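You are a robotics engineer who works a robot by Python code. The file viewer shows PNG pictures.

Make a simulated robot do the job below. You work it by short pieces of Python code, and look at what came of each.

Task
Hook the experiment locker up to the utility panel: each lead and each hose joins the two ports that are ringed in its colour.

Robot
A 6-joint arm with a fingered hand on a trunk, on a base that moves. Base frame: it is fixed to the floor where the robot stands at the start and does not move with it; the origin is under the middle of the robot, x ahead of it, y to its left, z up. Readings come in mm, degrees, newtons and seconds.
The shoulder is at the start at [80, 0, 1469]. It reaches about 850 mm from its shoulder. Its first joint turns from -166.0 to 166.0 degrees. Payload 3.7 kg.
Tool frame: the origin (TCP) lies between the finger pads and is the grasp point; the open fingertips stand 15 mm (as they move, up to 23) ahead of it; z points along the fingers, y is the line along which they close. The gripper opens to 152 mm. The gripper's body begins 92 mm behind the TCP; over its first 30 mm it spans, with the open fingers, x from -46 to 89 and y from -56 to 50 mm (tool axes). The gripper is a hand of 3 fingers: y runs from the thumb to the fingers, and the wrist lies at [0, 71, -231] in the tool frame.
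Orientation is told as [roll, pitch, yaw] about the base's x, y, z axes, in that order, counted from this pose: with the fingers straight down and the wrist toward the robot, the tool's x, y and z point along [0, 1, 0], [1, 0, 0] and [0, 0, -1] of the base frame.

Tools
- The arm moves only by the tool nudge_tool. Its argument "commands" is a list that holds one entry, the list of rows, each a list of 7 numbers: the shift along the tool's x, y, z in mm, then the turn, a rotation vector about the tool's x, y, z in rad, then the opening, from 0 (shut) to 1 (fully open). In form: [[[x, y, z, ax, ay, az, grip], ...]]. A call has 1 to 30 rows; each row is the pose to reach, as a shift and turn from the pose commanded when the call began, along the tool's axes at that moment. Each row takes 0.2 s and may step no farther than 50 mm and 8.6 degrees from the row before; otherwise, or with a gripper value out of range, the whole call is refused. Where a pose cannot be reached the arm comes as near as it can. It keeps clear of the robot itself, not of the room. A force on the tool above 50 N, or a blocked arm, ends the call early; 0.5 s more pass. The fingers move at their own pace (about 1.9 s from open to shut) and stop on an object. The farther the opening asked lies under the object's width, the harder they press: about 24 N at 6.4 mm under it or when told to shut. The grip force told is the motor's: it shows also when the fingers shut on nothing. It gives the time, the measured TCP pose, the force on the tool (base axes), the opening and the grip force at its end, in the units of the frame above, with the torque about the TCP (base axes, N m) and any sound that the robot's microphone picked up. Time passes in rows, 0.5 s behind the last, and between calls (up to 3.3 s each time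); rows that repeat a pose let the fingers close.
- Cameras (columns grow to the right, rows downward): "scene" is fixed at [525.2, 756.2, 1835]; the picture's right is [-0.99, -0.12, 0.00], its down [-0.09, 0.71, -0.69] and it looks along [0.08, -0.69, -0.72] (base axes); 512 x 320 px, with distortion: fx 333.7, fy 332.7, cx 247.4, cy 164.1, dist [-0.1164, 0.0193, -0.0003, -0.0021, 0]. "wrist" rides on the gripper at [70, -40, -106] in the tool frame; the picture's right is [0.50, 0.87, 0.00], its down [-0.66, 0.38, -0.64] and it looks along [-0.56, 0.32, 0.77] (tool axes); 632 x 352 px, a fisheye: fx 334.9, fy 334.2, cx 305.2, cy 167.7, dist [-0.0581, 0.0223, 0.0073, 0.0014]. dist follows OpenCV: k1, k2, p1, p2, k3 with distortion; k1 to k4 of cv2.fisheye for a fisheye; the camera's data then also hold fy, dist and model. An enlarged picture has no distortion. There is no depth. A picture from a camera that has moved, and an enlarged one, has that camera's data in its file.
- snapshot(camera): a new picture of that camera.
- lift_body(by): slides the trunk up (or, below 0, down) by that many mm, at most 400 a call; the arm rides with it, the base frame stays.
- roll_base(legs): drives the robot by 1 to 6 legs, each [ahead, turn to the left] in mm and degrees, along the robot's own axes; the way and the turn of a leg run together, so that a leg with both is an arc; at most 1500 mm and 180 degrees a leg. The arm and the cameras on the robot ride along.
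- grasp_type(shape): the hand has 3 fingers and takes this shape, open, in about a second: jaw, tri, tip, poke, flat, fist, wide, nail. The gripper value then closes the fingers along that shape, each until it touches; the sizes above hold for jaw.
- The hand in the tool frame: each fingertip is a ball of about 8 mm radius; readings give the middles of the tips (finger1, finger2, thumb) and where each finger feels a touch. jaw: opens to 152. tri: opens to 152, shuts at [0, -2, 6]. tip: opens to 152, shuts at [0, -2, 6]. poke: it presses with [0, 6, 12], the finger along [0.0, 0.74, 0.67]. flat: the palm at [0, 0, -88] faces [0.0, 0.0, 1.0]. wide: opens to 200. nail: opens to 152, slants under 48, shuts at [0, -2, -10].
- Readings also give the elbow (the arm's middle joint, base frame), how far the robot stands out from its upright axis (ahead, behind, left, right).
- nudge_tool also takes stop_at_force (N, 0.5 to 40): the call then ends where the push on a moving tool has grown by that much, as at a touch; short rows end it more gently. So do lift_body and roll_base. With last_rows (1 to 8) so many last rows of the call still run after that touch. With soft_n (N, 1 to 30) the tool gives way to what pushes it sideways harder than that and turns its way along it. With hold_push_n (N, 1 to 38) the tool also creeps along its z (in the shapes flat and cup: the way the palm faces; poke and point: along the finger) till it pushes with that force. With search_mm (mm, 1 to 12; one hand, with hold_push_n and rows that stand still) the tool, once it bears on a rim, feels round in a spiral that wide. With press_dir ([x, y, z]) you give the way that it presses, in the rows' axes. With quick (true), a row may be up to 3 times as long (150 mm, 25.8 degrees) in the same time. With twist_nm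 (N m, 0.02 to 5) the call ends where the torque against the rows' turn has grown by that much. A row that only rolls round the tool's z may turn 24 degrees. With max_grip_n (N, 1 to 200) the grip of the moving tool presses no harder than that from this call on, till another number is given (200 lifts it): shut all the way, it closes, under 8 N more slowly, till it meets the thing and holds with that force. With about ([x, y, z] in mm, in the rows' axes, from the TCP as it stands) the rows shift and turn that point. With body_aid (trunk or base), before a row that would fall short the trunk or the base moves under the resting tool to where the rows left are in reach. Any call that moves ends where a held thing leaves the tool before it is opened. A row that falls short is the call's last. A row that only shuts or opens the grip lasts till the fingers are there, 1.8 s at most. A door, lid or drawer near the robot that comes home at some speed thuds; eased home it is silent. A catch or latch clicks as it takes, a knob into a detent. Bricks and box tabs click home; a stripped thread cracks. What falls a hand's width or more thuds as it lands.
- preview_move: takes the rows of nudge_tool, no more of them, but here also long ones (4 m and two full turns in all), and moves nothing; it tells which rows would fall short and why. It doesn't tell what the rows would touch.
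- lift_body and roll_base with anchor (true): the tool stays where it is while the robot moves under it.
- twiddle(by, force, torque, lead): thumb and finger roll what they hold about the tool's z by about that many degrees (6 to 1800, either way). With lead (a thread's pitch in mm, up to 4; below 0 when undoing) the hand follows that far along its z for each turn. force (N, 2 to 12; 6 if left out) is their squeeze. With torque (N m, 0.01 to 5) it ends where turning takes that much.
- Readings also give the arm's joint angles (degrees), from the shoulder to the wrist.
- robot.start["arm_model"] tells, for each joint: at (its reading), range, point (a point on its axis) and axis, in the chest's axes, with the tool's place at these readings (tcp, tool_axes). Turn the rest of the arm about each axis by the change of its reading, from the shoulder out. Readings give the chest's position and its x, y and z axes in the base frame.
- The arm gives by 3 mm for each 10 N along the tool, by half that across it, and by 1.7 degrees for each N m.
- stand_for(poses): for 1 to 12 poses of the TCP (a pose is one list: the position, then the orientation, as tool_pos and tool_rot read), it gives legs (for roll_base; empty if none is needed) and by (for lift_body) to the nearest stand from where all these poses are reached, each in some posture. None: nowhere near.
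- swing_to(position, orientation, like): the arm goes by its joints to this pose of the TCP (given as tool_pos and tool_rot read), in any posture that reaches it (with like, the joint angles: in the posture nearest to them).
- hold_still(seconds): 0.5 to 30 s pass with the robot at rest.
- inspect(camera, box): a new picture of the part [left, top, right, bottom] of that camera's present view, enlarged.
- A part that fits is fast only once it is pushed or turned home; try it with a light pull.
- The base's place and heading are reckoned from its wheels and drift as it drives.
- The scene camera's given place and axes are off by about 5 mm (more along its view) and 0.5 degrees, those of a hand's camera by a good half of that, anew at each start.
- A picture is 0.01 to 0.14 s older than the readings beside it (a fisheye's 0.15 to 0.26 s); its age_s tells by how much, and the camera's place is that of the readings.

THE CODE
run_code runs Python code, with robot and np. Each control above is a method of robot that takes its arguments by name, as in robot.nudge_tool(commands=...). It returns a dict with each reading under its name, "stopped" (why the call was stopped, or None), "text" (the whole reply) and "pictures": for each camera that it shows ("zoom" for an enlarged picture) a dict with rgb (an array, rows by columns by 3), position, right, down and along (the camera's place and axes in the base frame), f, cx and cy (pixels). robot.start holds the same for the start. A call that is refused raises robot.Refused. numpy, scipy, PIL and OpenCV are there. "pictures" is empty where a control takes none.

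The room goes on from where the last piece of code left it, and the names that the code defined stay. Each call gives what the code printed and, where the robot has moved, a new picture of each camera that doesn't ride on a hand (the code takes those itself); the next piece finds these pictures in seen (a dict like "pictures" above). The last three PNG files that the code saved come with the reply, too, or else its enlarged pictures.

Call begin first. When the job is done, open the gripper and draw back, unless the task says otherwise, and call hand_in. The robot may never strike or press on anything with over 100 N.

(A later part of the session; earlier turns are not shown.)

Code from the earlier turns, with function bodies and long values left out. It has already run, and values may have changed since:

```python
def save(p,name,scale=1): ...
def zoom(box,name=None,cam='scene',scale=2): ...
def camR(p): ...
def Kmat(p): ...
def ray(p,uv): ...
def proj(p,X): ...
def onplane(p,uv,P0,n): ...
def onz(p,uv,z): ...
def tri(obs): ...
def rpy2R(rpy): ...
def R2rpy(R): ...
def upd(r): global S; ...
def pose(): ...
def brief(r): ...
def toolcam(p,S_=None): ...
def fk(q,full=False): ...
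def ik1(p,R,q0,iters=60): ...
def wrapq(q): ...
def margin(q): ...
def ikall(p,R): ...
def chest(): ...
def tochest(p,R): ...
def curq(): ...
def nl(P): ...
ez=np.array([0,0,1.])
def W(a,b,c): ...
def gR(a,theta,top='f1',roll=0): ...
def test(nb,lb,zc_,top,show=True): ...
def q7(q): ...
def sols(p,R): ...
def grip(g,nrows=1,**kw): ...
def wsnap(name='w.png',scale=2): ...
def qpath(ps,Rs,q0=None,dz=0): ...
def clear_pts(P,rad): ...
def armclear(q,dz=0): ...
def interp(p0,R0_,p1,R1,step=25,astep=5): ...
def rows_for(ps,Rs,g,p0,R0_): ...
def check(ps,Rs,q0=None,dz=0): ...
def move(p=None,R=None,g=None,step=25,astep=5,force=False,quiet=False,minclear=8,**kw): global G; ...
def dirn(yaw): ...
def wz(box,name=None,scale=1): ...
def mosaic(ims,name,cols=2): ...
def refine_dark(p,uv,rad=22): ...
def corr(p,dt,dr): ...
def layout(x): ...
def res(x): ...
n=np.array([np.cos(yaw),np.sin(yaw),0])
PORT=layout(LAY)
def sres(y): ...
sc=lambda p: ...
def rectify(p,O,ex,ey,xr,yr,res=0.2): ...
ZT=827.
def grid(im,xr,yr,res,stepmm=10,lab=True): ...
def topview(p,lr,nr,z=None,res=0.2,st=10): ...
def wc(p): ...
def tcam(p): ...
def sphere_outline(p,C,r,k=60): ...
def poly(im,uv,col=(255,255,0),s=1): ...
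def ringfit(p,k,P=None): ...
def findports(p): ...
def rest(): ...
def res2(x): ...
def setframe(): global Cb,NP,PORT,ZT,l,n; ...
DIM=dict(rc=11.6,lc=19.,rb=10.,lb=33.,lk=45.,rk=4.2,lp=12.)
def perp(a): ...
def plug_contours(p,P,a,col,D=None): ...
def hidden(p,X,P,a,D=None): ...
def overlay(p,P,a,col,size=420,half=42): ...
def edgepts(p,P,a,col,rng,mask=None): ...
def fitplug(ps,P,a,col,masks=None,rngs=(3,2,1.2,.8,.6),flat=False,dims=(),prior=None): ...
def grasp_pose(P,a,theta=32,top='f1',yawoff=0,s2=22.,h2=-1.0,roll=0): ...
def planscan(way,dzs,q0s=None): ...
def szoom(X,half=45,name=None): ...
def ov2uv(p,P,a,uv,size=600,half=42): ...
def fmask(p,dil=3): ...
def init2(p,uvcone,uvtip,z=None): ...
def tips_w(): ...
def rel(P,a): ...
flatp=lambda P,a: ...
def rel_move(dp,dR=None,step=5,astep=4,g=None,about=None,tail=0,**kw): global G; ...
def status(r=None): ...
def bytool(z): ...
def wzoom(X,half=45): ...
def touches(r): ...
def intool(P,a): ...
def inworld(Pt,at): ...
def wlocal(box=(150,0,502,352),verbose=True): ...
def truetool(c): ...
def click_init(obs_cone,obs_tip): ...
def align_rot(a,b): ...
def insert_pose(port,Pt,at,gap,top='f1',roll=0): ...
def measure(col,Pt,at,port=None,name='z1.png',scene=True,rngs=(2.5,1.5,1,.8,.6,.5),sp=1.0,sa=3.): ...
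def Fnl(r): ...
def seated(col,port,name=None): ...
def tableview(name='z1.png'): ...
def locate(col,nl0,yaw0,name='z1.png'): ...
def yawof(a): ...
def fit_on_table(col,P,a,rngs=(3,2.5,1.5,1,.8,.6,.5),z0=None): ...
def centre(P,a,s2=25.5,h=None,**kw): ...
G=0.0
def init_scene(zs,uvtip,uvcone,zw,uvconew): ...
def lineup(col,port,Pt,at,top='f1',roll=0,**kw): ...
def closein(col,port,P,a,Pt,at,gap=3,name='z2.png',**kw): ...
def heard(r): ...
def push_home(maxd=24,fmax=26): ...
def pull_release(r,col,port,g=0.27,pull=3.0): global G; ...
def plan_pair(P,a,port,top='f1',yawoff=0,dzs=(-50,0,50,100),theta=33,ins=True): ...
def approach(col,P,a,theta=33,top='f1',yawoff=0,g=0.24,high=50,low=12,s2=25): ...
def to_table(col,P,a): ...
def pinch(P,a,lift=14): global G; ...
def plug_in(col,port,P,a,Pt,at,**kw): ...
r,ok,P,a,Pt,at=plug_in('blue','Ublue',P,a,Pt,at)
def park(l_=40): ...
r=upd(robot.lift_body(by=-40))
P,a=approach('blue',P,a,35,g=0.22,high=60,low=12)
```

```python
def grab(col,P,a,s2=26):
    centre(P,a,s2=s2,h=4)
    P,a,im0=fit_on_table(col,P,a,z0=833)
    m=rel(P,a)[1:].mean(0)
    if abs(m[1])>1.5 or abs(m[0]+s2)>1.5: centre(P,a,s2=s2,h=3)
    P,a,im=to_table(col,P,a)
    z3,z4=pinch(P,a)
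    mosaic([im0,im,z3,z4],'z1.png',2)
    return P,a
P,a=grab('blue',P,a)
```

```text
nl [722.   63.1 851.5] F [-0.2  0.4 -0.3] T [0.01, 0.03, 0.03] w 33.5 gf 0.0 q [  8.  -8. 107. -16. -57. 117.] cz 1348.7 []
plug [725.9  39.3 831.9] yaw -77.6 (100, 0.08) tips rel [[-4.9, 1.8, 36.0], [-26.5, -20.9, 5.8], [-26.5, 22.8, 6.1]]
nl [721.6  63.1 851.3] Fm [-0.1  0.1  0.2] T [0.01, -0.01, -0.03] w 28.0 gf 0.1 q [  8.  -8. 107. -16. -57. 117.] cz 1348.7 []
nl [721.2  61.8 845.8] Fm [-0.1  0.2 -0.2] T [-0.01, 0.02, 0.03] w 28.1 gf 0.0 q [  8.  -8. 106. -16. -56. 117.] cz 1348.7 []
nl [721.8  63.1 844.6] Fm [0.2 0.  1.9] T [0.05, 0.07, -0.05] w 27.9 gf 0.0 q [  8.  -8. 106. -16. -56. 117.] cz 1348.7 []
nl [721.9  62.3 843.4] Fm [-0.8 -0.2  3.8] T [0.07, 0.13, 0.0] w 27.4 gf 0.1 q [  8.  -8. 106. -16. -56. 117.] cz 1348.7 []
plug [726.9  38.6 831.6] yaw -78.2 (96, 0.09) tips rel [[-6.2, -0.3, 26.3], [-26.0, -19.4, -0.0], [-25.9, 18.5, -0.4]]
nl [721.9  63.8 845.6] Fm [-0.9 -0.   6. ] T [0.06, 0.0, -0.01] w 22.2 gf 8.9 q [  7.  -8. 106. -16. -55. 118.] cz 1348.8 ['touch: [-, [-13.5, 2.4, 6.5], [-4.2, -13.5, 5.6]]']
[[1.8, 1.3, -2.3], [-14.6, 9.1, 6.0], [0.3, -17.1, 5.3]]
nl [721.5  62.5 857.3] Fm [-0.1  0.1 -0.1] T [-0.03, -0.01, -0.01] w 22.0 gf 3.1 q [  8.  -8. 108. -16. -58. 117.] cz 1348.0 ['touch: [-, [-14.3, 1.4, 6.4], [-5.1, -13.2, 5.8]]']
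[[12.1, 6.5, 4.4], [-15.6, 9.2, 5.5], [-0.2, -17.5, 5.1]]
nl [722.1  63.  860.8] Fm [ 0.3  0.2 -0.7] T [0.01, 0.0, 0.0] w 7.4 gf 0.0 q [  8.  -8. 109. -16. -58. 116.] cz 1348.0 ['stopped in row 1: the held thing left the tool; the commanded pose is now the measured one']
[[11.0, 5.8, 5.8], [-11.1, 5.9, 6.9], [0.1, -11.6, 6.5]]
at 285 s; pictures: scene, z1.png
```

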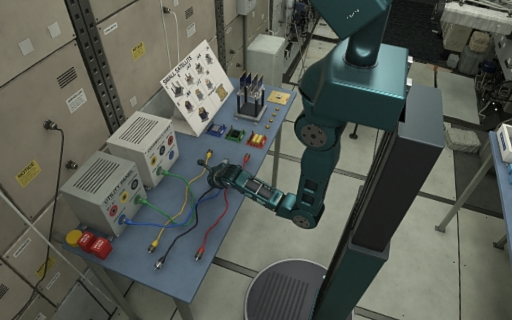

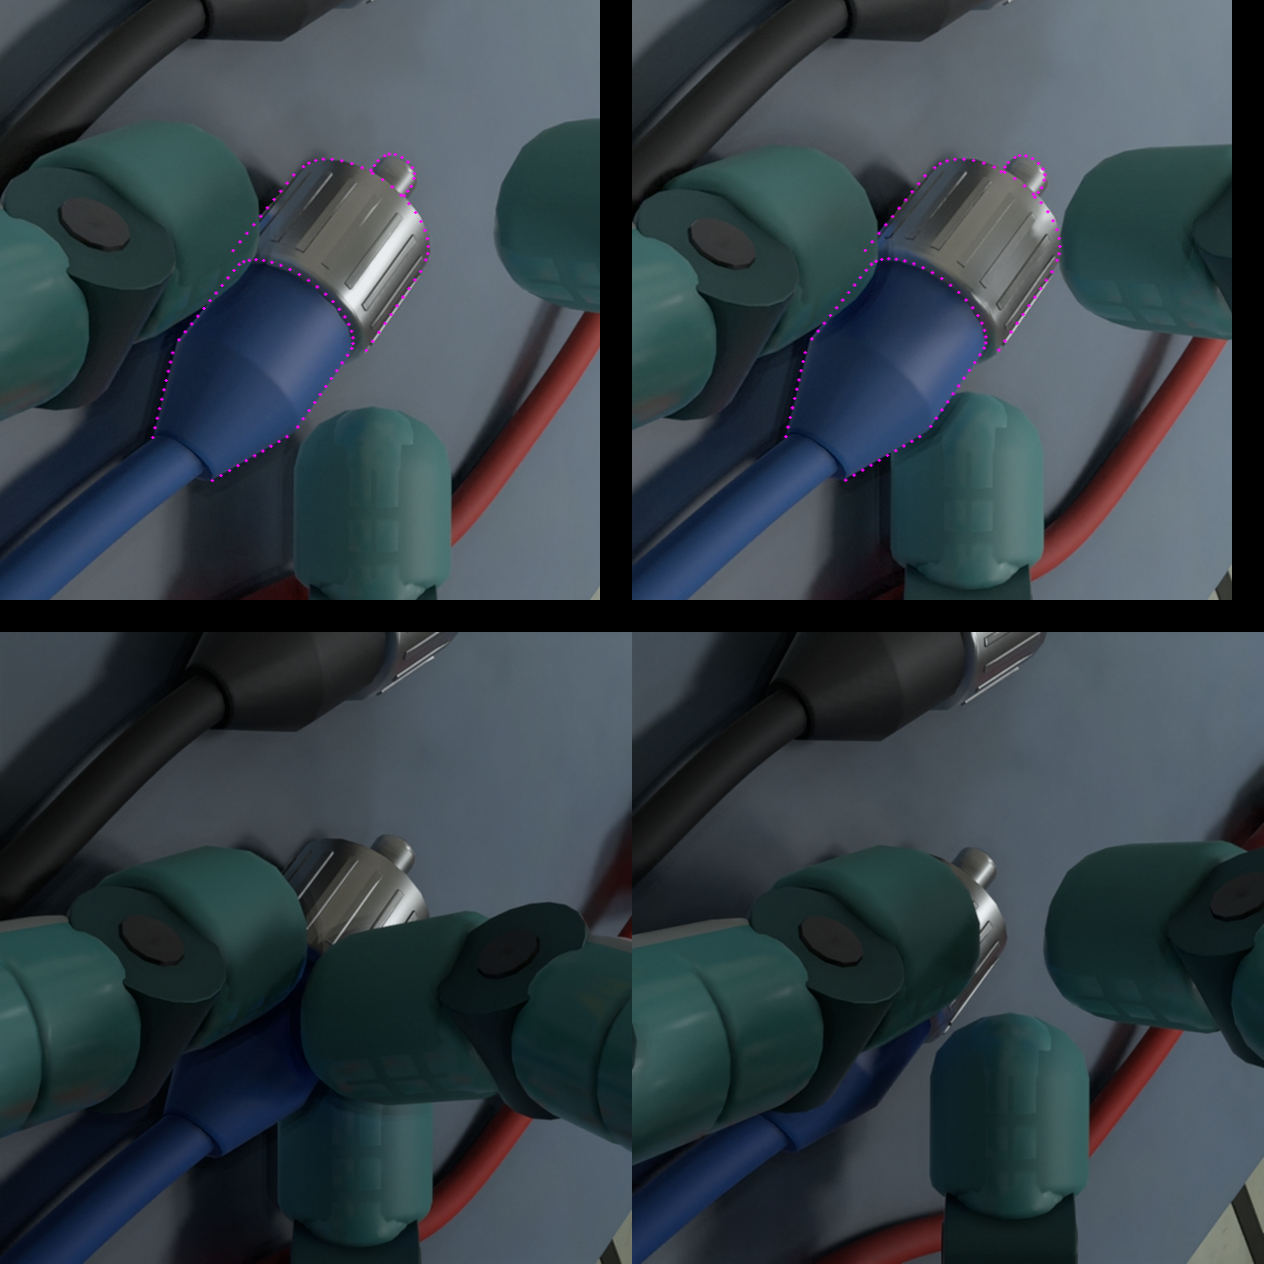

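```python
G=0.23;r=grip(G,2,max_grip_n=200);rest()
P,a,im=fit_on_table('blue',P,a,z0=832,rngs=(4,3,2.5,1.5,1,.8,.6))
pg,Rg=grasp_pose(P,a,41,'f1',yawoff=-3,s2=26.5,h2=-3)
move(pg+13*ez,Rg,step=4,astep=2);rest()
P,a,im1=fit_on_table('blue',P,a,z0=832)
centre(P,a,s2=26.5,h=4)
P,a,im2=fit_on_table('blue',P,a,z0=832)
P,a,im3=to_table('blue',P,a)
mosaic([im,im2,im3],'z1.png',3)
```

```text
plug [726.8  42.  832.5] yaw -77.9 (87, 0.11) tips rel [[-2.0, -0.1, 46.1], [-24.3, -22.9, 13.0], [-23.5, 22.5, 14.9]]
nl [721.5  65.4 854.7] F [ 0.6 -0.  -0.6] T [0.01, 0.03, 0.02] w 34.0 gf 0.2 q [  9.  -5. 109. -11. -63. 118.] cz 1348.0 []
plug [726.6  42.6 832.4] yaw -77.8 (97, 0.07) tips rel [[-2.2, -1.0, 38.3], [-29.0, -22.7, 7.8], [-25.5, 22.6, 9.3]]
nl [722.2  64.2 849.2] F [-0.2 -0.5 -0.1] T [-0.03, 0.01, 0.0] w 34.0 gf 0.1 q [  9.  -5. 108. -11. -62. 118.] cz 1348.0 []
plug [727.5  41.6 830.9] yaw -77.9 (100, 0.07) tips rel [[-2.0, -1.2, 34.4], [-28.6, -23.0, 3.8], [-25.3, 22.4, 5.2]]
nl [721.9  64.2 849.2] Fm [ 0.3 -0.3  0.4] T [0.03, -0.01, -0.02] w 27.7 gf 0.0 q [  9.  -5. 108. -11. -62. 118.] cz 1348.0 []
nl [722.1  63.5 843.3] Fm [0.2 0.3 0.4] T [0.01, 0.0, 0.0] w 28.4 gf 0.0 q [ 10.  -6. 107. -12. -61. 118.] cz 1348.0 []
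nl [721.6  64.4 841.8] Fm [-0.3  0.4  1.2] T [0.04, 0.07, 0.0] w 28.1 gf 0.1 q [  9.  -5. 106. -12. -61. 118.] cz 1348.0 []
nl [721.5  63.6 842. ] Fm [-0.4 -0.2  4.5] T [0.07, 0.07, 0.03] w 29.8 gf 0.0 q [  9.  -5. 106. -12. -61. 118.] cz 1347.7 ['touch: [-, -, [-4.6, -23.1, 13.6]]']
plug [728.6  42.  831.9] yaw -73.7 (97, 0.08) tips rel [[-3.0, -3.2, 23.0], [-28.9, -18.9, -1.1], [-22.9, 17.6, -2.7]]
at 294 s; pictures: scene, z1.png
```

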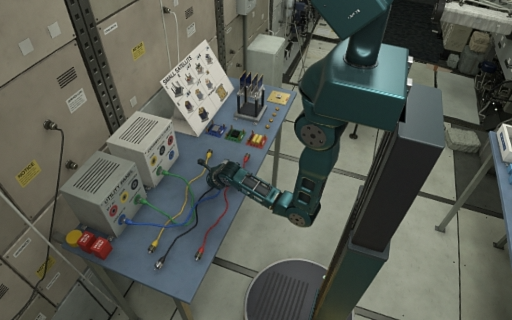

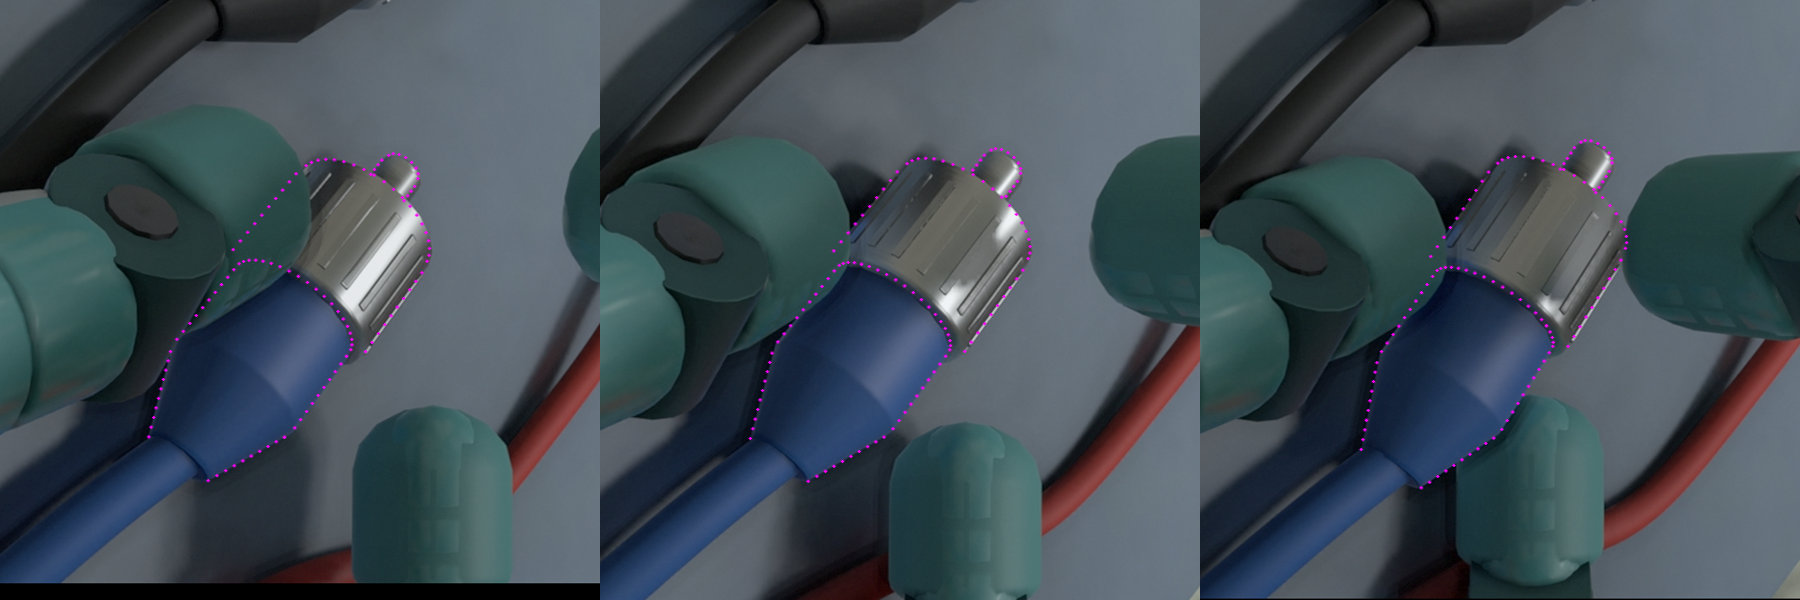

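```python
def pinch(P,a,lift=10):
    global G
    G=0.135;r=grip(G,4,max_grip_n=200);status(r);print(r['fingertips'])
    z3=wzoom(P-15*a,40)
    r=rel_move(lift*ez,step=3,tail=2);print(r['fingertips'])
    for f_ in((6,10,13,16) if r['grip_force']<8 else (16,)):
        if r['stopped']: break
        G=0.0;r=grip(0.0,5,max_grip_n=f_);status(r);print(r['fingertips'])
    z4=wzoom(P-15*a+8*ez,40)
    return z3,z4
rel_move(-1.5*ez-1*a,step=1,tail=2)
z3,z4=pinch(P,a)
mosaic([z3,z4],'z1.png',2)
```

```text
nl [721.6  64.  842. ] Fm [-0.5 -1.5  6.7] T [0.02, 0.1, 0.13] w 27.7 gf 0.0 q [  9.  -6. 106. -12. -61. 118.] cz 1347.7 ['touch: [-, -, [-4.9, -22.7, 14.8]]']
nl [721.4  66.4 846.7] Fm [-1.3 -1.1 10.3] T [-0.03, 0.08, 0.03] w 23.5 gf 13.9 q [  9.  -6. 107. -12. -60. 118.] cz 1348.5 ['touch: [[-1.4, -1.4, 5.1], [-13.8, 3.5, 6.3], [-3.0, -12.2, 5.1]]']
[[1.4, 1.9, -3.8], [-15.1, 8.7, 4.7], [-0.1, -15.2, 3.8]]
nl [721.4  64.7 850. ] Fm [-0.2  0.1  0.3] T [0.02, -0.01, 0.01] w 20.9 gf 2.9 q [  9.  -6. 108. -11. -62. 118.] cz 1349.0 ['touch: [-, [-13.9, 1.8, 12.1], [-6.0, -12.3, 8.3]]']
[[12.2, 6.7, 4.7], [-13.7, 7.2, 4.7], [-0.1, -15.2, 3.8]]
nl [721.2  64.7 850.2] Fm [-0.4  0.2  2.8] T [0.01, 0.03, 0.01] w 20.0 gf 6.5 q [  9.  -6. 108. -12. -62. 118.] cz 1349.0 ['touch: [-, [-14.5, 1.8, 12.3], [-5.0, -14.1, 10.5]]']
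[[9.2, 5.1, 2.4], [-13.3, 7.5, 4.9], [-0.1, -15.2, 3.8]]
nl [721.7  65.5 851. ] Fm [-0.2 -0.1  3.3] T [0.01, 0.04, -0.01] w 19.1 gf 9.7 q [  9.  -6. 108. -12. -62. 118.] cz 1349.0 ['touch: [-, [-13.1, 1.6, 13.2], [-4.3, -14.0, 13.0]]']
[[4.0, 2.6, -1.4], [-13.4, 6.7, 4.2], [-0.1, -14.3, 4.2]]
nl [721.7  65.5 851. ] Fm [-0.3 -0.2  3.9] T [-0.02, -0.01, 0.01] w 18.2 gf 13.0 q [  9.  -6. 108. -12. -62. 118.] cz 1349.0 ['touch: [-, [-12.7, 1.6, 12.9], [-4.5, -14.9, 12.3]]']
[[1.2, 0.1, -1.5], [-12.2, 7.5, 3.8], [-0.1, -14.3, 4.2]]
nl [721.7  65.5 851. ] Fm [-0.6  0.   3.9] T [0.01, -0.01, -0.02] w 17.8 gf 16.0 q [  9.  -6. 108. -12. -62. 118.] cz 1349.0 ['touch: [-, [-12.7, 1.8, 11.6], [-4.9, -15.0, 11.9]]']
[[-1.2, -1.2, -3.2], [-12.2, 7.5, 3.8], [-0.1, -14.3, 4.2]]
at 303 s; pictures: scene, z1.png
```

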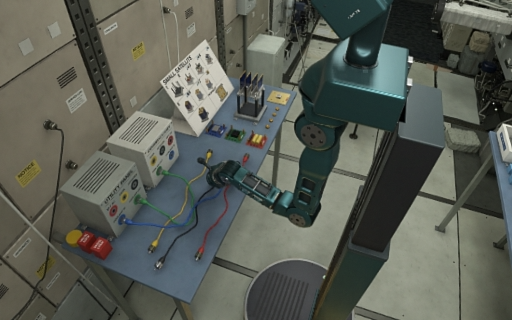

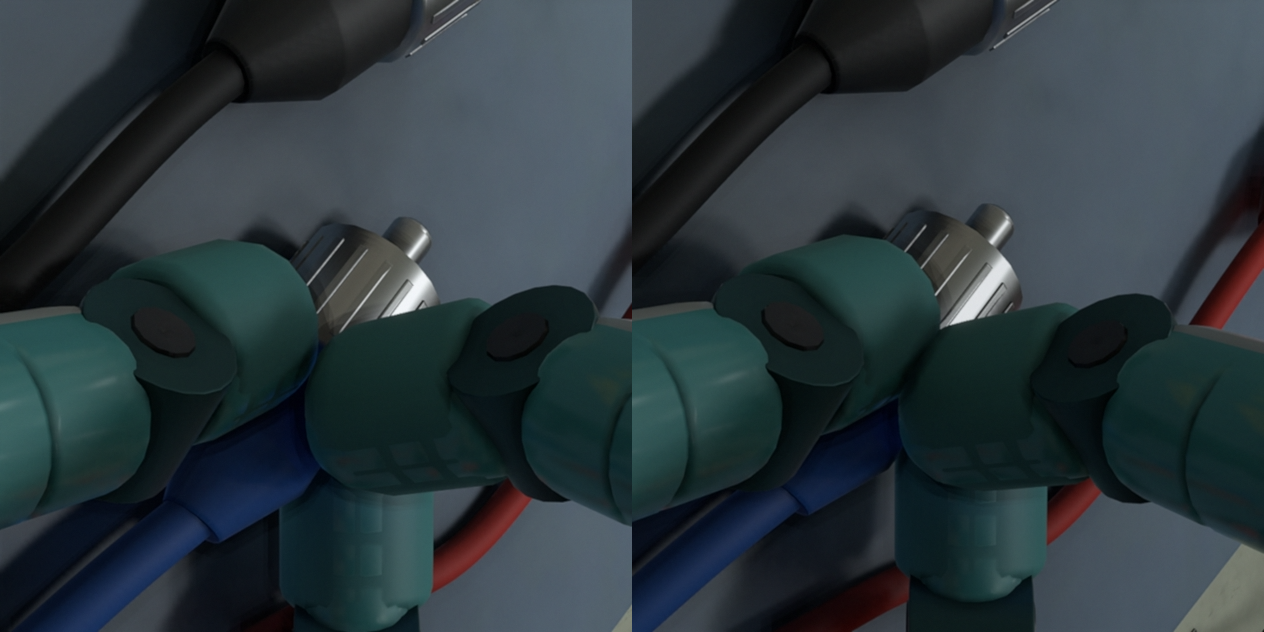

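```python
G=0.23;r=grip(G,2,max_grip_n=200);rel_move(4*ez,tail=1)
P,a,im=fit_on_table('blue',P,a,z0=832,rngs=(4,3,2.5,1.5,1,.8,.6))
pg,Rg=grasp_pose(P,a,38,'f1',yawoff=-5,s2=24,h2=-3)
move(pg+11*ez,Rg,step=4,astep=2);rest()
P,a,im1=fit_on_table('blue',P,a,z0=832)
centre(P,a,s2=24.5,h=3)
P,a,im3=to_table('blue',P,a)
G=0.155;r=grip(G,4);status(r);print(r['fingertips'])
r=rel_move(12*ez,step=3,tail=3);print(r['fingertips'])
z4=wzoom(P-15*a+8*ez,40)
mosaic([im,im3,z4],'z1.png',3)
```

```text
nl [721.6  65.4 854. ] F [0.1 1.1 0. ] T [-0.03, 0.01, 0.01] w 33.9 gf 0.0 q [  9.  -6. 109. -11. -63. 118.] cz 1349.0 []
plug [726.9  44.3 834.4] yaw -77.9 (100, 0.08) tips rel [[-0.4, -2.7, 35.2], [-26.5, -22.7, 6.2], [-24.7, 21.9, 5.7]]
nl [722.9  65.8 854.1] F [ 0.2  0.1 -0.1] T [0.02, -0.01, 0.02] w 33.9 gf 0.1 q [  7.  -5. 107. -18. -62. 123.] cz 1349.0 []
plug [727.2  44.8 831.9] yaw -78.0 (97, 0.07) tips rel [[-1.0, -2.5, 39.0], [-26.2, -21.6, 8.7], [-22.8, 22.9, 8.2]]
nl [722.7  66.3 849.9] F [-0.5  0.3  0.3] T [0.01, 0.02, 0.03] w 33.9 gf 0.1 q [  6.  -5. 106. -18. -60. 124.] cz 1349.0 []
nl [722.6  66.6 847.7] Fm [ 0.2  0.5 -0. ] T [0.01, -0.05, 0.06] w 26.6 gf 0.0 q [  6.  -5. 106. -18. -60. 124.] cz 1349.0 []
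nl [722.1  65.5 843.7] Fm [-0.2 -0.1  1.5] T [0.01, 0.05, 0.01] w 27.3 gf 0.0 q [  6.  -5. 105. -18. -59. 124.] cz 1349.0 []
nl [722.3  66.1 843.2] Fm [-1.3  0.   4.3] T [0.06, 0.13, 0.02] w 26.3 gf 0.1 q [  6.  -5. 105. -18. -59. 124.] cz 1349.0 []
plug [727.9  44.3 832.4] yaw -77.8 (101, 0.08) tips rel [[-4.5, -2.6, 24.1], [-25.5, -19.1, -1.7], [-22.3, 18.2, -2.4]]
nl [722.2  66.1 843. ] Fm [-2.  -0.1  3.7] T [0.07, 0.12, 0.01] w 23.2 gf 0.7 q [  6.  -5. 105. -18. -59. 124.] cz 1349.0 ['touch: [-, [-15.6, 4.8, 6.9], [-3.5, -12.7, 6.2]]']
[[14.4, 8.4, 5.5], [-17.8, 10.5, 5.7], [0.1, -18.7, 5.5]]
nl [722.2  66.5 853.3] Fm [-0.5  0.3 -0.2] T [0.02, -0.03, 0.01] w 21.0 gf 0.2 q [  7.  -5. 107. -18. -61. 123.] cz 1349.0 ['touch: [-, [-16.4, 3.5, 7.2], [-3.0, -12.9, 7.1]]']
[[14.8, 8.7, 6.1], [-18.8, 10.2, 6.9], [0.1, -19.6, 6.6]]
at 314 s; pictures: scene, z1.png
```

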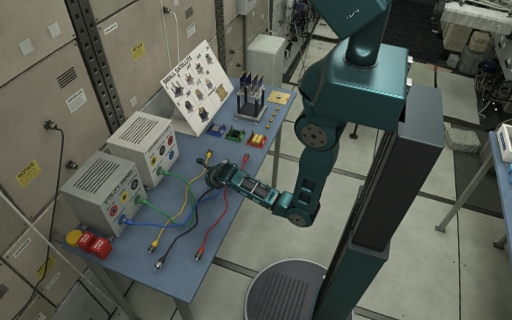

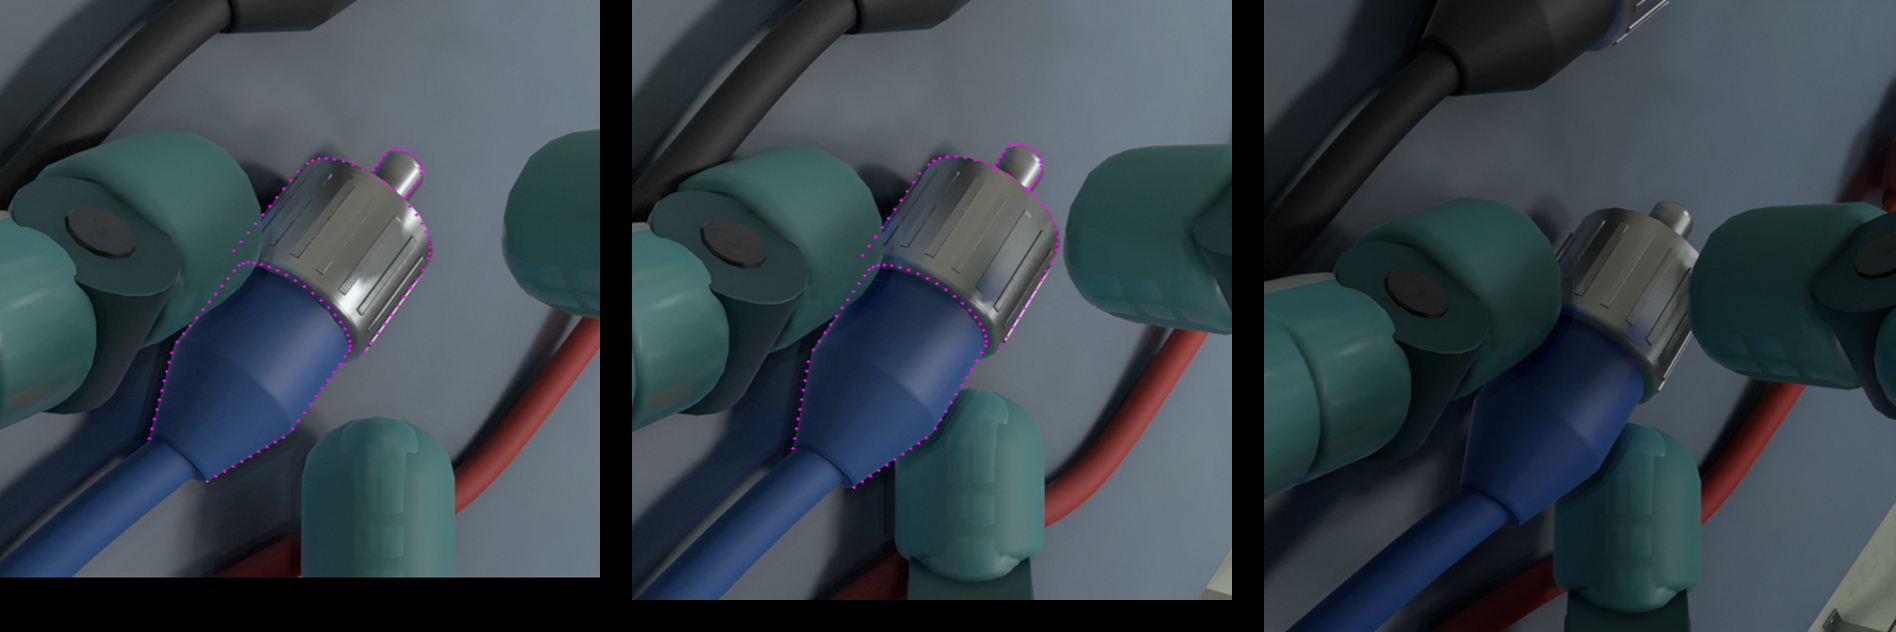

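```python
ims=[]
for f_ in(3,6):
    G=0.0;r=grip(0.0,5,max_grip_n=f_);status(r);print(r['fingertips'])
    ims.append(wzoom(P-15*a+8*ez,40))
    if r['stopped']: break
mosaic(ims,'z1.png',2)
```

```text
nl [722.2  66.4 853.2] Fm [ 0.  -0.  -0.3] T [-0.02, -0.01, -0.01] w 21.4 gf 3.0 q [  7.  -5. 107. -18. -61. 123.] cz 1349.0 ['touch: [-, [-15.1, 4.9, 7.1], [-3.1, -11.8, 6.2]]']
[[11.7, 6.8, 4.1], [-17.6, 9.7, 5.8], [-0.8, -18.0, 5.9]]
nl [722.2  66.4 853.2] Fm [ 0.   0.4 -0.4] T [-0.03, -0.02, -0.03] w 20.5 gf 5.9 q [  7.  -5. 107. -18. -61. 123.] cz 1349.0 ['touch: [-, [-15.4, 4.6, 5.6], [-3.4, -11.7, 6.6]]']
[[8.8, 5.3, 2.1], [-17.6, 9.7, 5.8], [0.3, -17.3, 5.4]]
at 316 s; pictures: scene, z1.png
```

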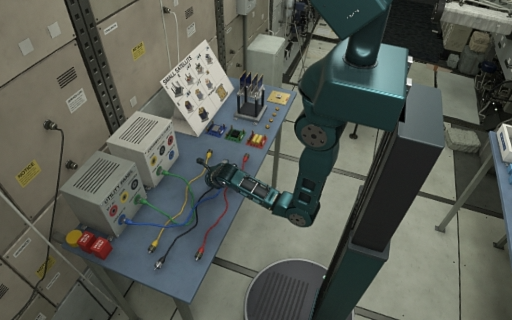

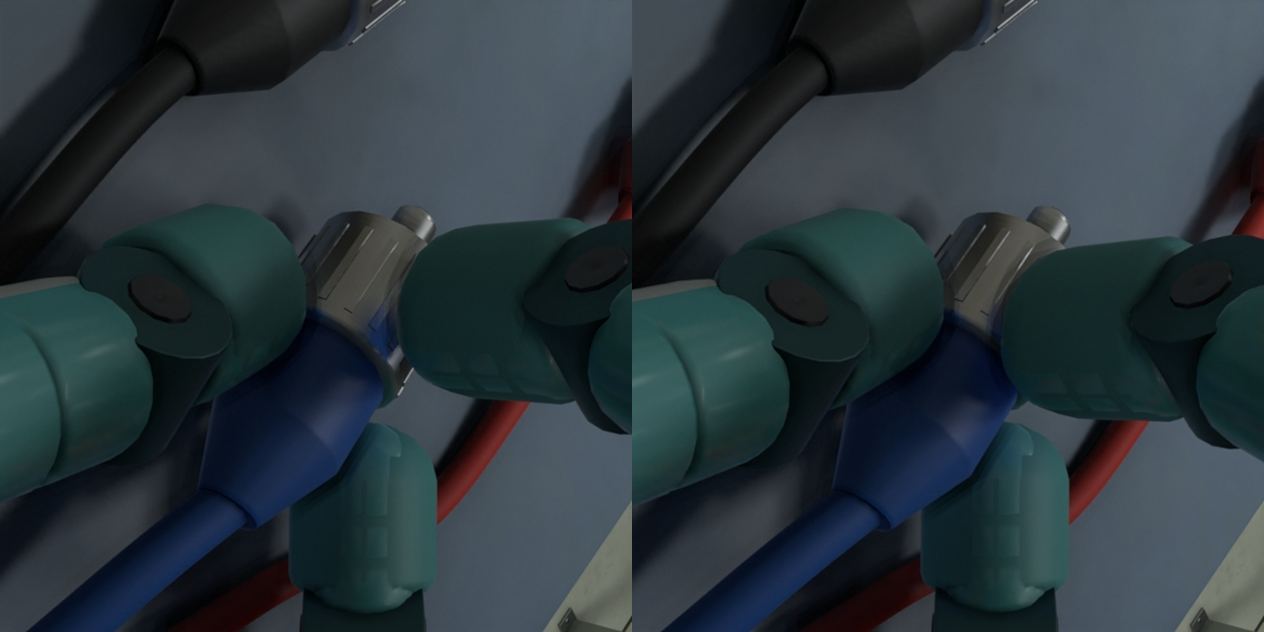

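```python
Pt,at=intool(P+10*ez,a)
t,R=pose()
move(t+45*ez,R,step=10)
Pn=W(915,58,ZT+9.5);an=dirn(-33)
pg,Rg=grasp_pose(Pn,an,35,'f1',yawoff=0,s2=24.5,h2=-3)
r=move(pg+55*ez,Rg,step=12)
if not r['stopped']: r=move(pg+12*ez,Rg,step=6)
rest()
P,a=inworld(Pt,at)
zw=wzoom(P-15*a,45);zs=szoom(P-15*a,80,'z2.png');mosaic([zw],'z1.png',1)
```

```text
nl [721.5  64.3 899.6] F [ 0.5 -0.1 -0.3] T [0.02, 0.0, -0.02] w 20.5 gf 5.7 q [  7.  -4. 116. -16. -71. 120.] cz 1349.0 ['touch: [-, [-14.7, 4.6, 6.2], [-3.1, -12.4, 5.8]]']
nl [897.2  70.  897. ] F [-0.2  0.6 -0.1] T [-0.02, 0.04, 0.02] w 20.5 gf 6.1 q [ 22.  13.  93.  29. -70.  54.] cz 1349.0 ['touch: [-, [-15.2, 4.9, 6.1], [-3.5, -11.8, 6.0]]']
nl [893.9  72.3 856.3] F [0.1 0.1 0.1] T [0.0, 0.02, 0.01] w 20.5 gf 6.0 q [ 21.  12.  85.  30. -63.  49.] cz 1349.0 ['touch: [-, [-14.3, 5.4, 5.9], [-2.8, -11.7, 6.8]]']
at 323 s; pictures: scene, z2.png, z1.png
```

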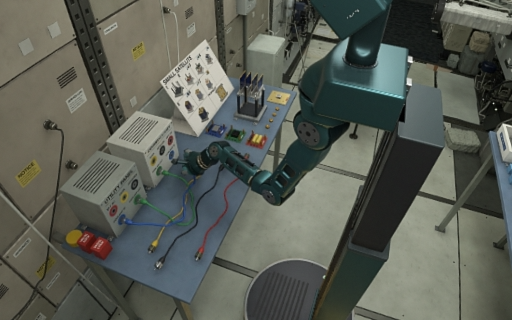

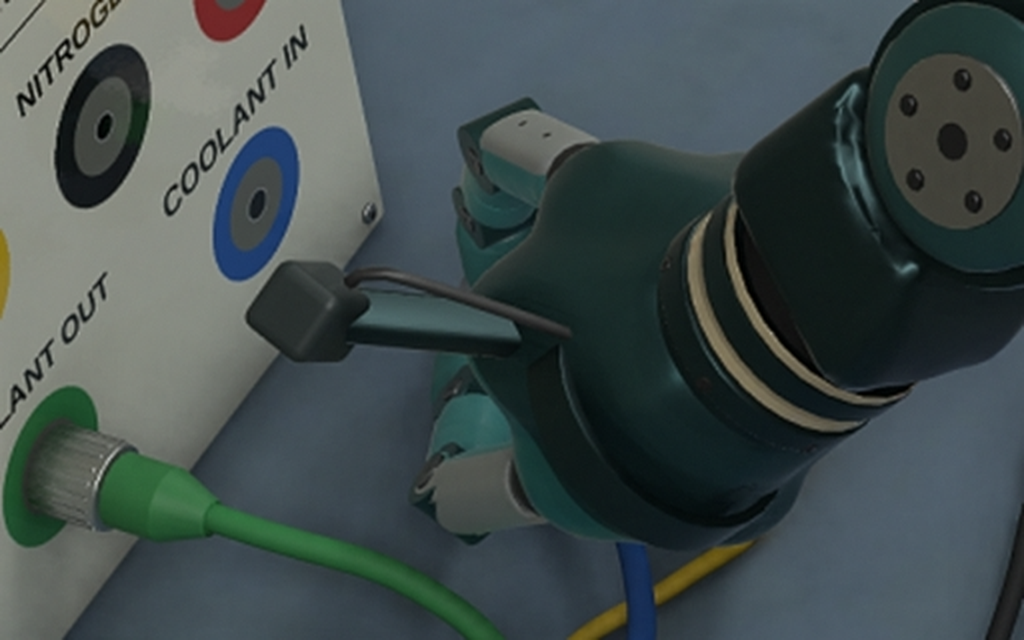

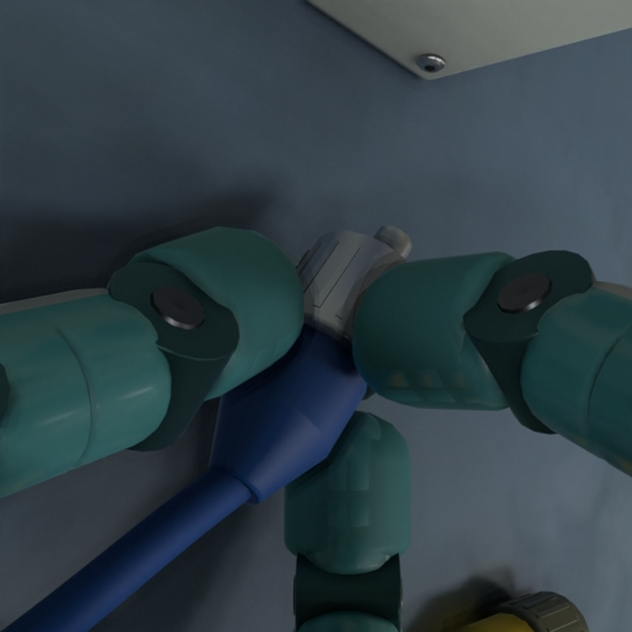

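```python
for i in range(8):
    r=rel_move(-(6 if i==0 else 2)*ez,step=1.5,tail=3)
    if Fnl(r)[2]>1.2 or r['stopped']: break
G=0.21;r=grip(G,3,max_grip_n=200);status(r)
rel_move(3*ez,tail=1)
P,a=inworld(Pt,at);a[2]=0;a/=np.linalg.norm(a)
P,a,im=fit_on_table('blue',P,a,z0=833,rngs=(4,3,2.5,1.5,1,.8,.6))
mosaic([im],'z1.png',1)
```

```text
nl [894.6  71.7 849.8] Fm [ 0.   0.  -0.5] T [-0.02, 0.01, 0.03] w 20.5 gf 5.9 q [ 21.  12.  84.  31. -62.  48.] cz 1349.0 ['touch: [-, [-14.9, 5.7, 5.8], [-2.5, -12.2, 5.9]]']
nl [892.8  71.6 848.2] Fm [-0.   0.2 -0.2] T [0.02, 0.02, 0.0] w 20.0 gf 6.0 q [ 21.  12.  83.  31. -61.  48.] cz 1349.0 ['touch: [-, [-14.9, 4.8, 5.4], [-2.8, -12.0, 6.1]]']
nl [894.3  72.  846.6] Fm [ 0.1 -0.2 -0.1] T [0.01, 0.03, -0.02] w 21.4 gf 6.0 q [ 21.  12.  82.  31. -61.  48.] cz 1349.0 ['touch: [-, [-14.8, 4.8, 5.4], [-3.4, -12.1, 5.8]]']
nl [893.9  70.7 844.3] Fm [-0.   0.  -0.3] T [-0.01, -0.04, -0.02] w 20.5 gf 6.1 q [ 21.  12.  82.  31. -60.  48.] cz 1349.0 ['touch: [-, [-15.6, 4.2, 6.5], [-2.6, -12.3, 5.9]]']
nl [894.3  71.7 843.5] Fm [-0.1  0.2  1.2] T [0.0, 0.03, -0.01] w 20.4 gf 6.0 q [ 21.  12.  82.  31. -60.  48.] cz 1349.0 ['touch: [-, [-15.4, 5.2, 5.2], [-3.3, -12.5, 5.6]]']
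nl [894.3  72.1 843. ] Fm [-0.  -1.   5.2] T [-0.03, 0.01, 0.02] w 20.8 gf 6.1 q [ 21.  12.  82.  31. -60.  47.] cz 1349.0 ['touch: [[5.2, 3.5, 10.7], [-15.3, 4.9, 6.7], [-3.0, -12.2, 5.3]]']
nl [895.2  71.5 844.8] Fm [-0.   0.1 -0. ] T [-0.02, 0.01, 0.01] w 31.2 gf 0.0 q [ 21.  12.  82.  31. -60.  48.] cz 1349.0 []
nl [894.2  73.9 842.4] F [-0.3  0.2  0. ] T [-0.03, -0.01, 0.01] w 31.2 gf 0.1 q [ 22.  12.  82.  32. -60.  47.] cz 1349.0 ['touch: [-, -, [-5.3, -26.0, 16.2]]']
plug [912.1  60.5 832.1] yaw -31.3 (106, 0.06) tips rel [[-3.9, 0.6, 25.9], [-24.4, -18.0, -4.4], [-23.9, 23.1, -3.1]]
at 336 s; pictures: scene, z1.png
```

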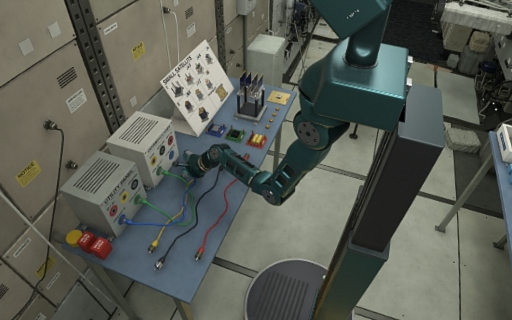

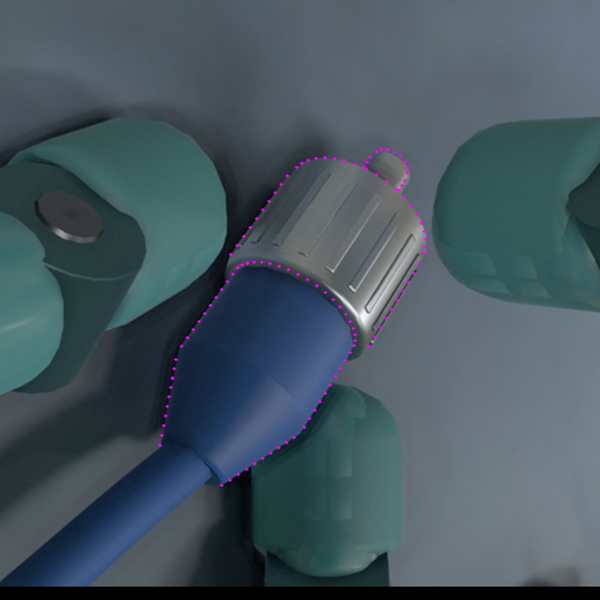

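```python
def pinchB(P,a,lift=12,steps=(3,6,10,14,18)):
    global G
    G=0.155;r=grip(G,4,max_grip_n=200);status(r);print(r['fingertips'])
    r=rel_move(lift*ez,step=3,tail=2);print(r['fingertips'])
    z3=wzoom(P-15*a+8*ez,40)
    for f_ in steps:
        if r['stopped']: break
        G=0.0;r=grip(0.0,5,max_grip_n=f_);status(r);print(r['fingertips'])
    z4=wzoom(P-15*a+8*ez,40)
    return z3,z4
centre(P,a,s2=25.5,h=1)
P,a,im=to_table('blue',P,a)
z3,z4=pinchB(P,a)
mosaic([im,z3,z4],'z1.png',3)
```

```text
nl [890.5  71.5 848.5] F [ 0.1 -0.9  0.1] T [0.02, 0.01, 0.01] w 31.2 gf 0.1 q [ 22.  12.  83.  32. -61.  48.] cz 1349.0 []
nl [890.8  71.4 848.5] Fm [-0.1  0.4 -0.1] T [0.04, 0.01, 0.02] w 27.7 gf 0.1 q [ 22.  12.  83.  32. -61.  48.] cz 1349.0 []
nl [892.1  71.1 843. ] Fm [ 0.  -0.3 -0. ] T [0.01, -0.02, -0.02] w 27.6 gf 0.1 q [ 22.  12.  82.  32. -60.  47.] cz 1349.0 []
nl [891.8  70.5 842.1] Fm [0.5 0.6 1.7] T [0.02, -0.07, 0.02] w 27.9 gf 0.1 q [ 22.  12.  82.  32. -60.  46.] cz 1349.0 ['touch: [-, -, [-4.6, -23.7, 15.8]]']
nl [893.2  71.  842. ] Fm [-0.   0.2  5.3] T [0.02, -0.05, 0.01] w 28.4 gf 0.0 q [ 22.  12.  82.  32. -60.  46.] cz 1348.0 ['touch: [-, [-25.5, 8.8, 11.7], [-5.8, -22.9, 14.6]]']
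plug [911.6  60.6 832.7] yaw -30.3 (91, 0.07) tips rel [[-3.8, -2.2, 24.1], [-22.3, -18.3, -3.4], [-22.0, 18.0, -2.8]]
nl [893.2  71.7 839.8] Fm [0.5 0.6 4.2] T [0.0, -0.06, 0.02] w 25.4 gf 7.8 q [ 22.  12.  82.  32. -60.  46.] cz 1348.0 ['touch: [[7.2, 4.4, 10.1], [-11.2, 5.1, 3.7], [-2.2, -15.1, 5.7]]']
[[9.4, 6.0, 2.2], [-16.4, 8.7, 4.9], [-0.2, -19.7, 4.3]]
nl [891.8  70.9 853. ] Fm [-0.2 -0.4 -0.3] T [-0.01, 0.01, 0.0] w 24.2 gf 2.5 q [ 22.  12.  84.  31. -62.  48.] cz 1348.0 ['touch: [-, [-13.0, 5.2, 4.7], [-2.3, -13.6, 4.7]]']
[[14.2, 7.8, 3.9], [-17.0, 9.9, 6.2], [0.2, -20.5, 6.4]]
nl [891.8  70.8 852.9] Fm [ 0.   0.2 -0.3] T [0.0, -0.01, -0.02] w 24.2 gf 3.3 q [ 22.  12.  84.  31. -62.  48.] cz 1348.0 ['touch: [-, [-12.5, 5.0, 4.9], [-2.0, -13.7, 5.0]]']
[[14.1, 7.7, 3.7], [-17.0, 9.9, 6.2], [0.2, -20.5, 6.4]]
nl [891.8  70.8 852.9] Fm [-0.1  0.  -0.6] T [-0.01, -0.03, 0.02] w 24.3 gf 3.5 q [ 22.  12.  84.  31. -62.  48.] cz 1348.0 ['touch: [-, [-12.9, 4.8, 4.1], [-2.0, -14.4, 5.0]]']
[[14.1, 7.7, 3.7], [-17.0, 9.9, 6.2], [0.2, -20.5, 6.4]]
nl [891.8  70.8 852.9] Fm [-0.2  0.1 -0.4] T [0.0, 0.0, -0.02] w 24.1 gf 4.2 q [ 22.  12.  84.  31. -62.  48.] cz 1348.0 ['touch: [-, [-13.1, 5.7, 5.2], [-1.5, -14.3, 5.4]]']
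[[11.9, 7.1, 3.3], [-17.0, 9.9, 6.2], [0.2, -20.5, 6.4]]
nl [891.8  70.8 852.9] Fm [ 0.1  0.1 -0.2] T [-0.02, -0.01, 0.0] w 23.3 gf 9.7 q [ 22.  12.  84.  31. -62.  48.] cz 1348.0 ['touch: [[4.4, 2.5, 7.3], [-12.3, 5.8, 5.2], [-1.1, -12.8, 5.7]]']
[[8.9, 4.7, 2.1], [-15.8, 9.0, 6.1], [0.2, -19.9, 4.7]]
nl [891.8  70.8 852.9] Fm [ 0.2  0.2 -0.2] T [-0.01, 0.01, 0.0] w 22.1 gf 12.8 q [ 22.  12.  84.  31. -62.  48.] cz 1348.0 ['touch: [[4.5, 3.4, 7.0], [-11.4, 4.2, 5.1], [-1.5, -13.5, 5.5]]']
[[8.9, 4.7, 2.1], [-15.8, 9.0, 6.1], [0.2, -19.9, 4.7]]
at 352 s; pictures: scene, z1.png
```

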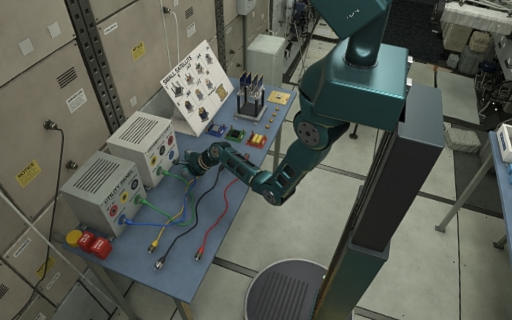

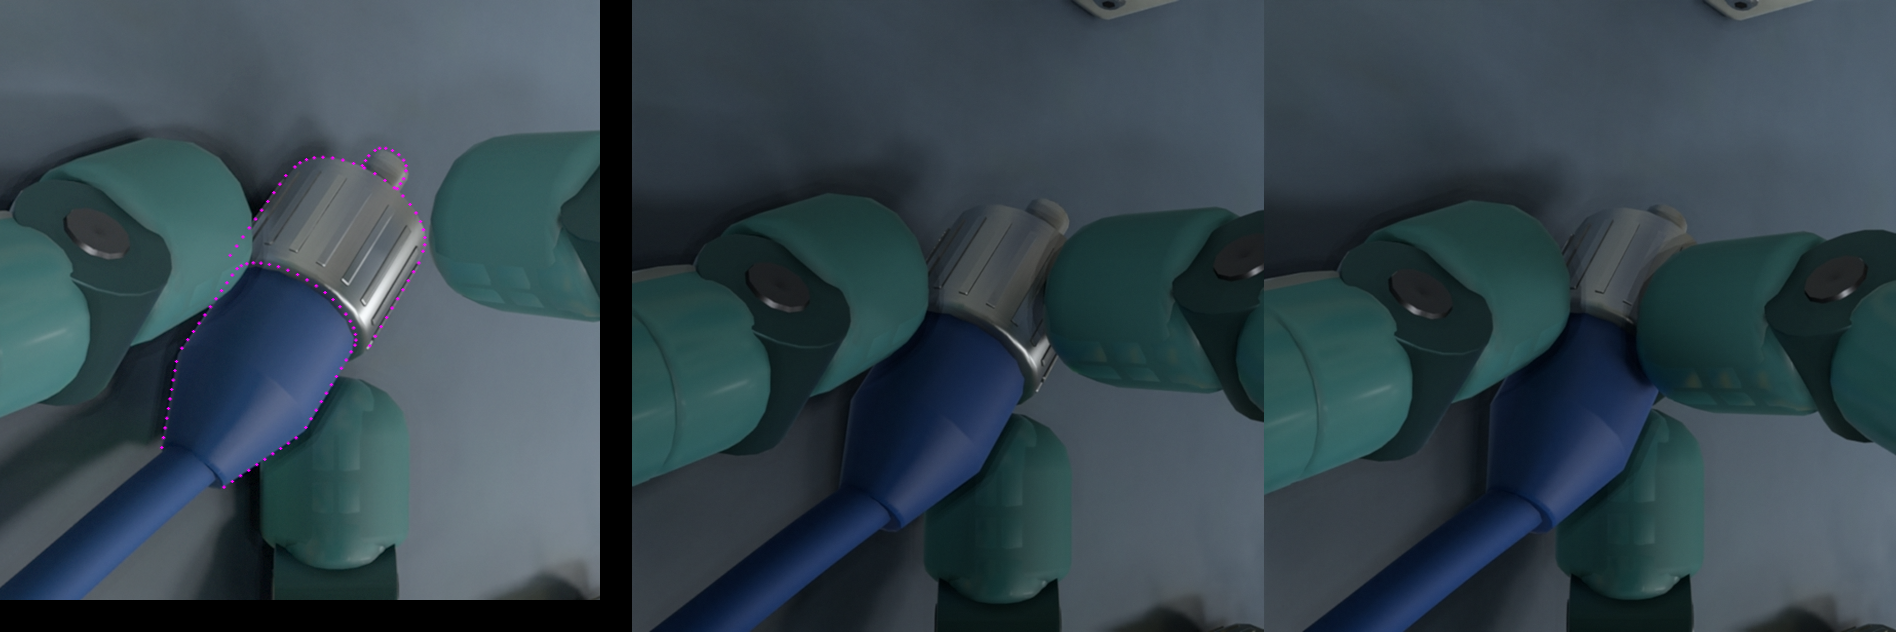

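```python
t,R=pose()
move(t+65*ez-20*n,R,step=12)
move(W(870,170,935),gR(dirn(24),26),step=15)
r=grip(0.0,4,max_grip_n=20);status(r);rest()
Pt,at=np.array([3.5,1.5,26.]),np.array([.42,.22,.88]);at/=np.linalg.norm(at)
P,a,Pt,at=measure('blue',Pt,at,rngs=(4,3,2.5,1.5,1,.8,.6,.5),sp=3,sa=10)
```

```text
nl [872.3  71.1 915.4] F [0.8 0.2 0.5] T [-0.01, 0.01, 0.04] w 21.6 gf 12.2 q [ 23.  10. 101.  29. -76.  55.] cz 1348.0 ['touch: [[4.0, 3.0, 5.6], [-11.3, 6.9, 5.6], [-1.4, -12.6, 4.4]]']
nl [869.4 169.9 935.1] F [ 0.3 -1.4 -0.1] T [-0.01, 0.04, -0.01] w 21.8 gf 12.7 q [  32.   18.   86.   54. -108.    0.] cz 1348.0 ['touch: [[3.8, 2.4, 4.6], [-11.9, 6.3, 5.3], [-0.5, -13.1, 4.6]]']
nl [869.1 170.4 934.8] Fm [ 0.   0.  -0.2] T [-0.02, 0.02, 0.02] w 21.7 gf 14.0 q [  32.   18.   87.   54. -108.    0.] cz 1348.0 ['touch: [[4.3, 1.8, 4.6], [-11.9, 5.5, 4.7], [-0.6, -12.8, 5.3]]']
ports ['Lyellow', 'Lred', 'Lblue'] shift [0.1 0.5 0.4] [0.02, 0.02, 0.03] res 0.07
plug [889.5 182.1 931.4] [88.3 46.5  6. ] (91, 0.09) in hand [ 6.8  1.6 22.5] [46.  18.6 86.8]
at 358 s; pictures: scene, z1.png
```

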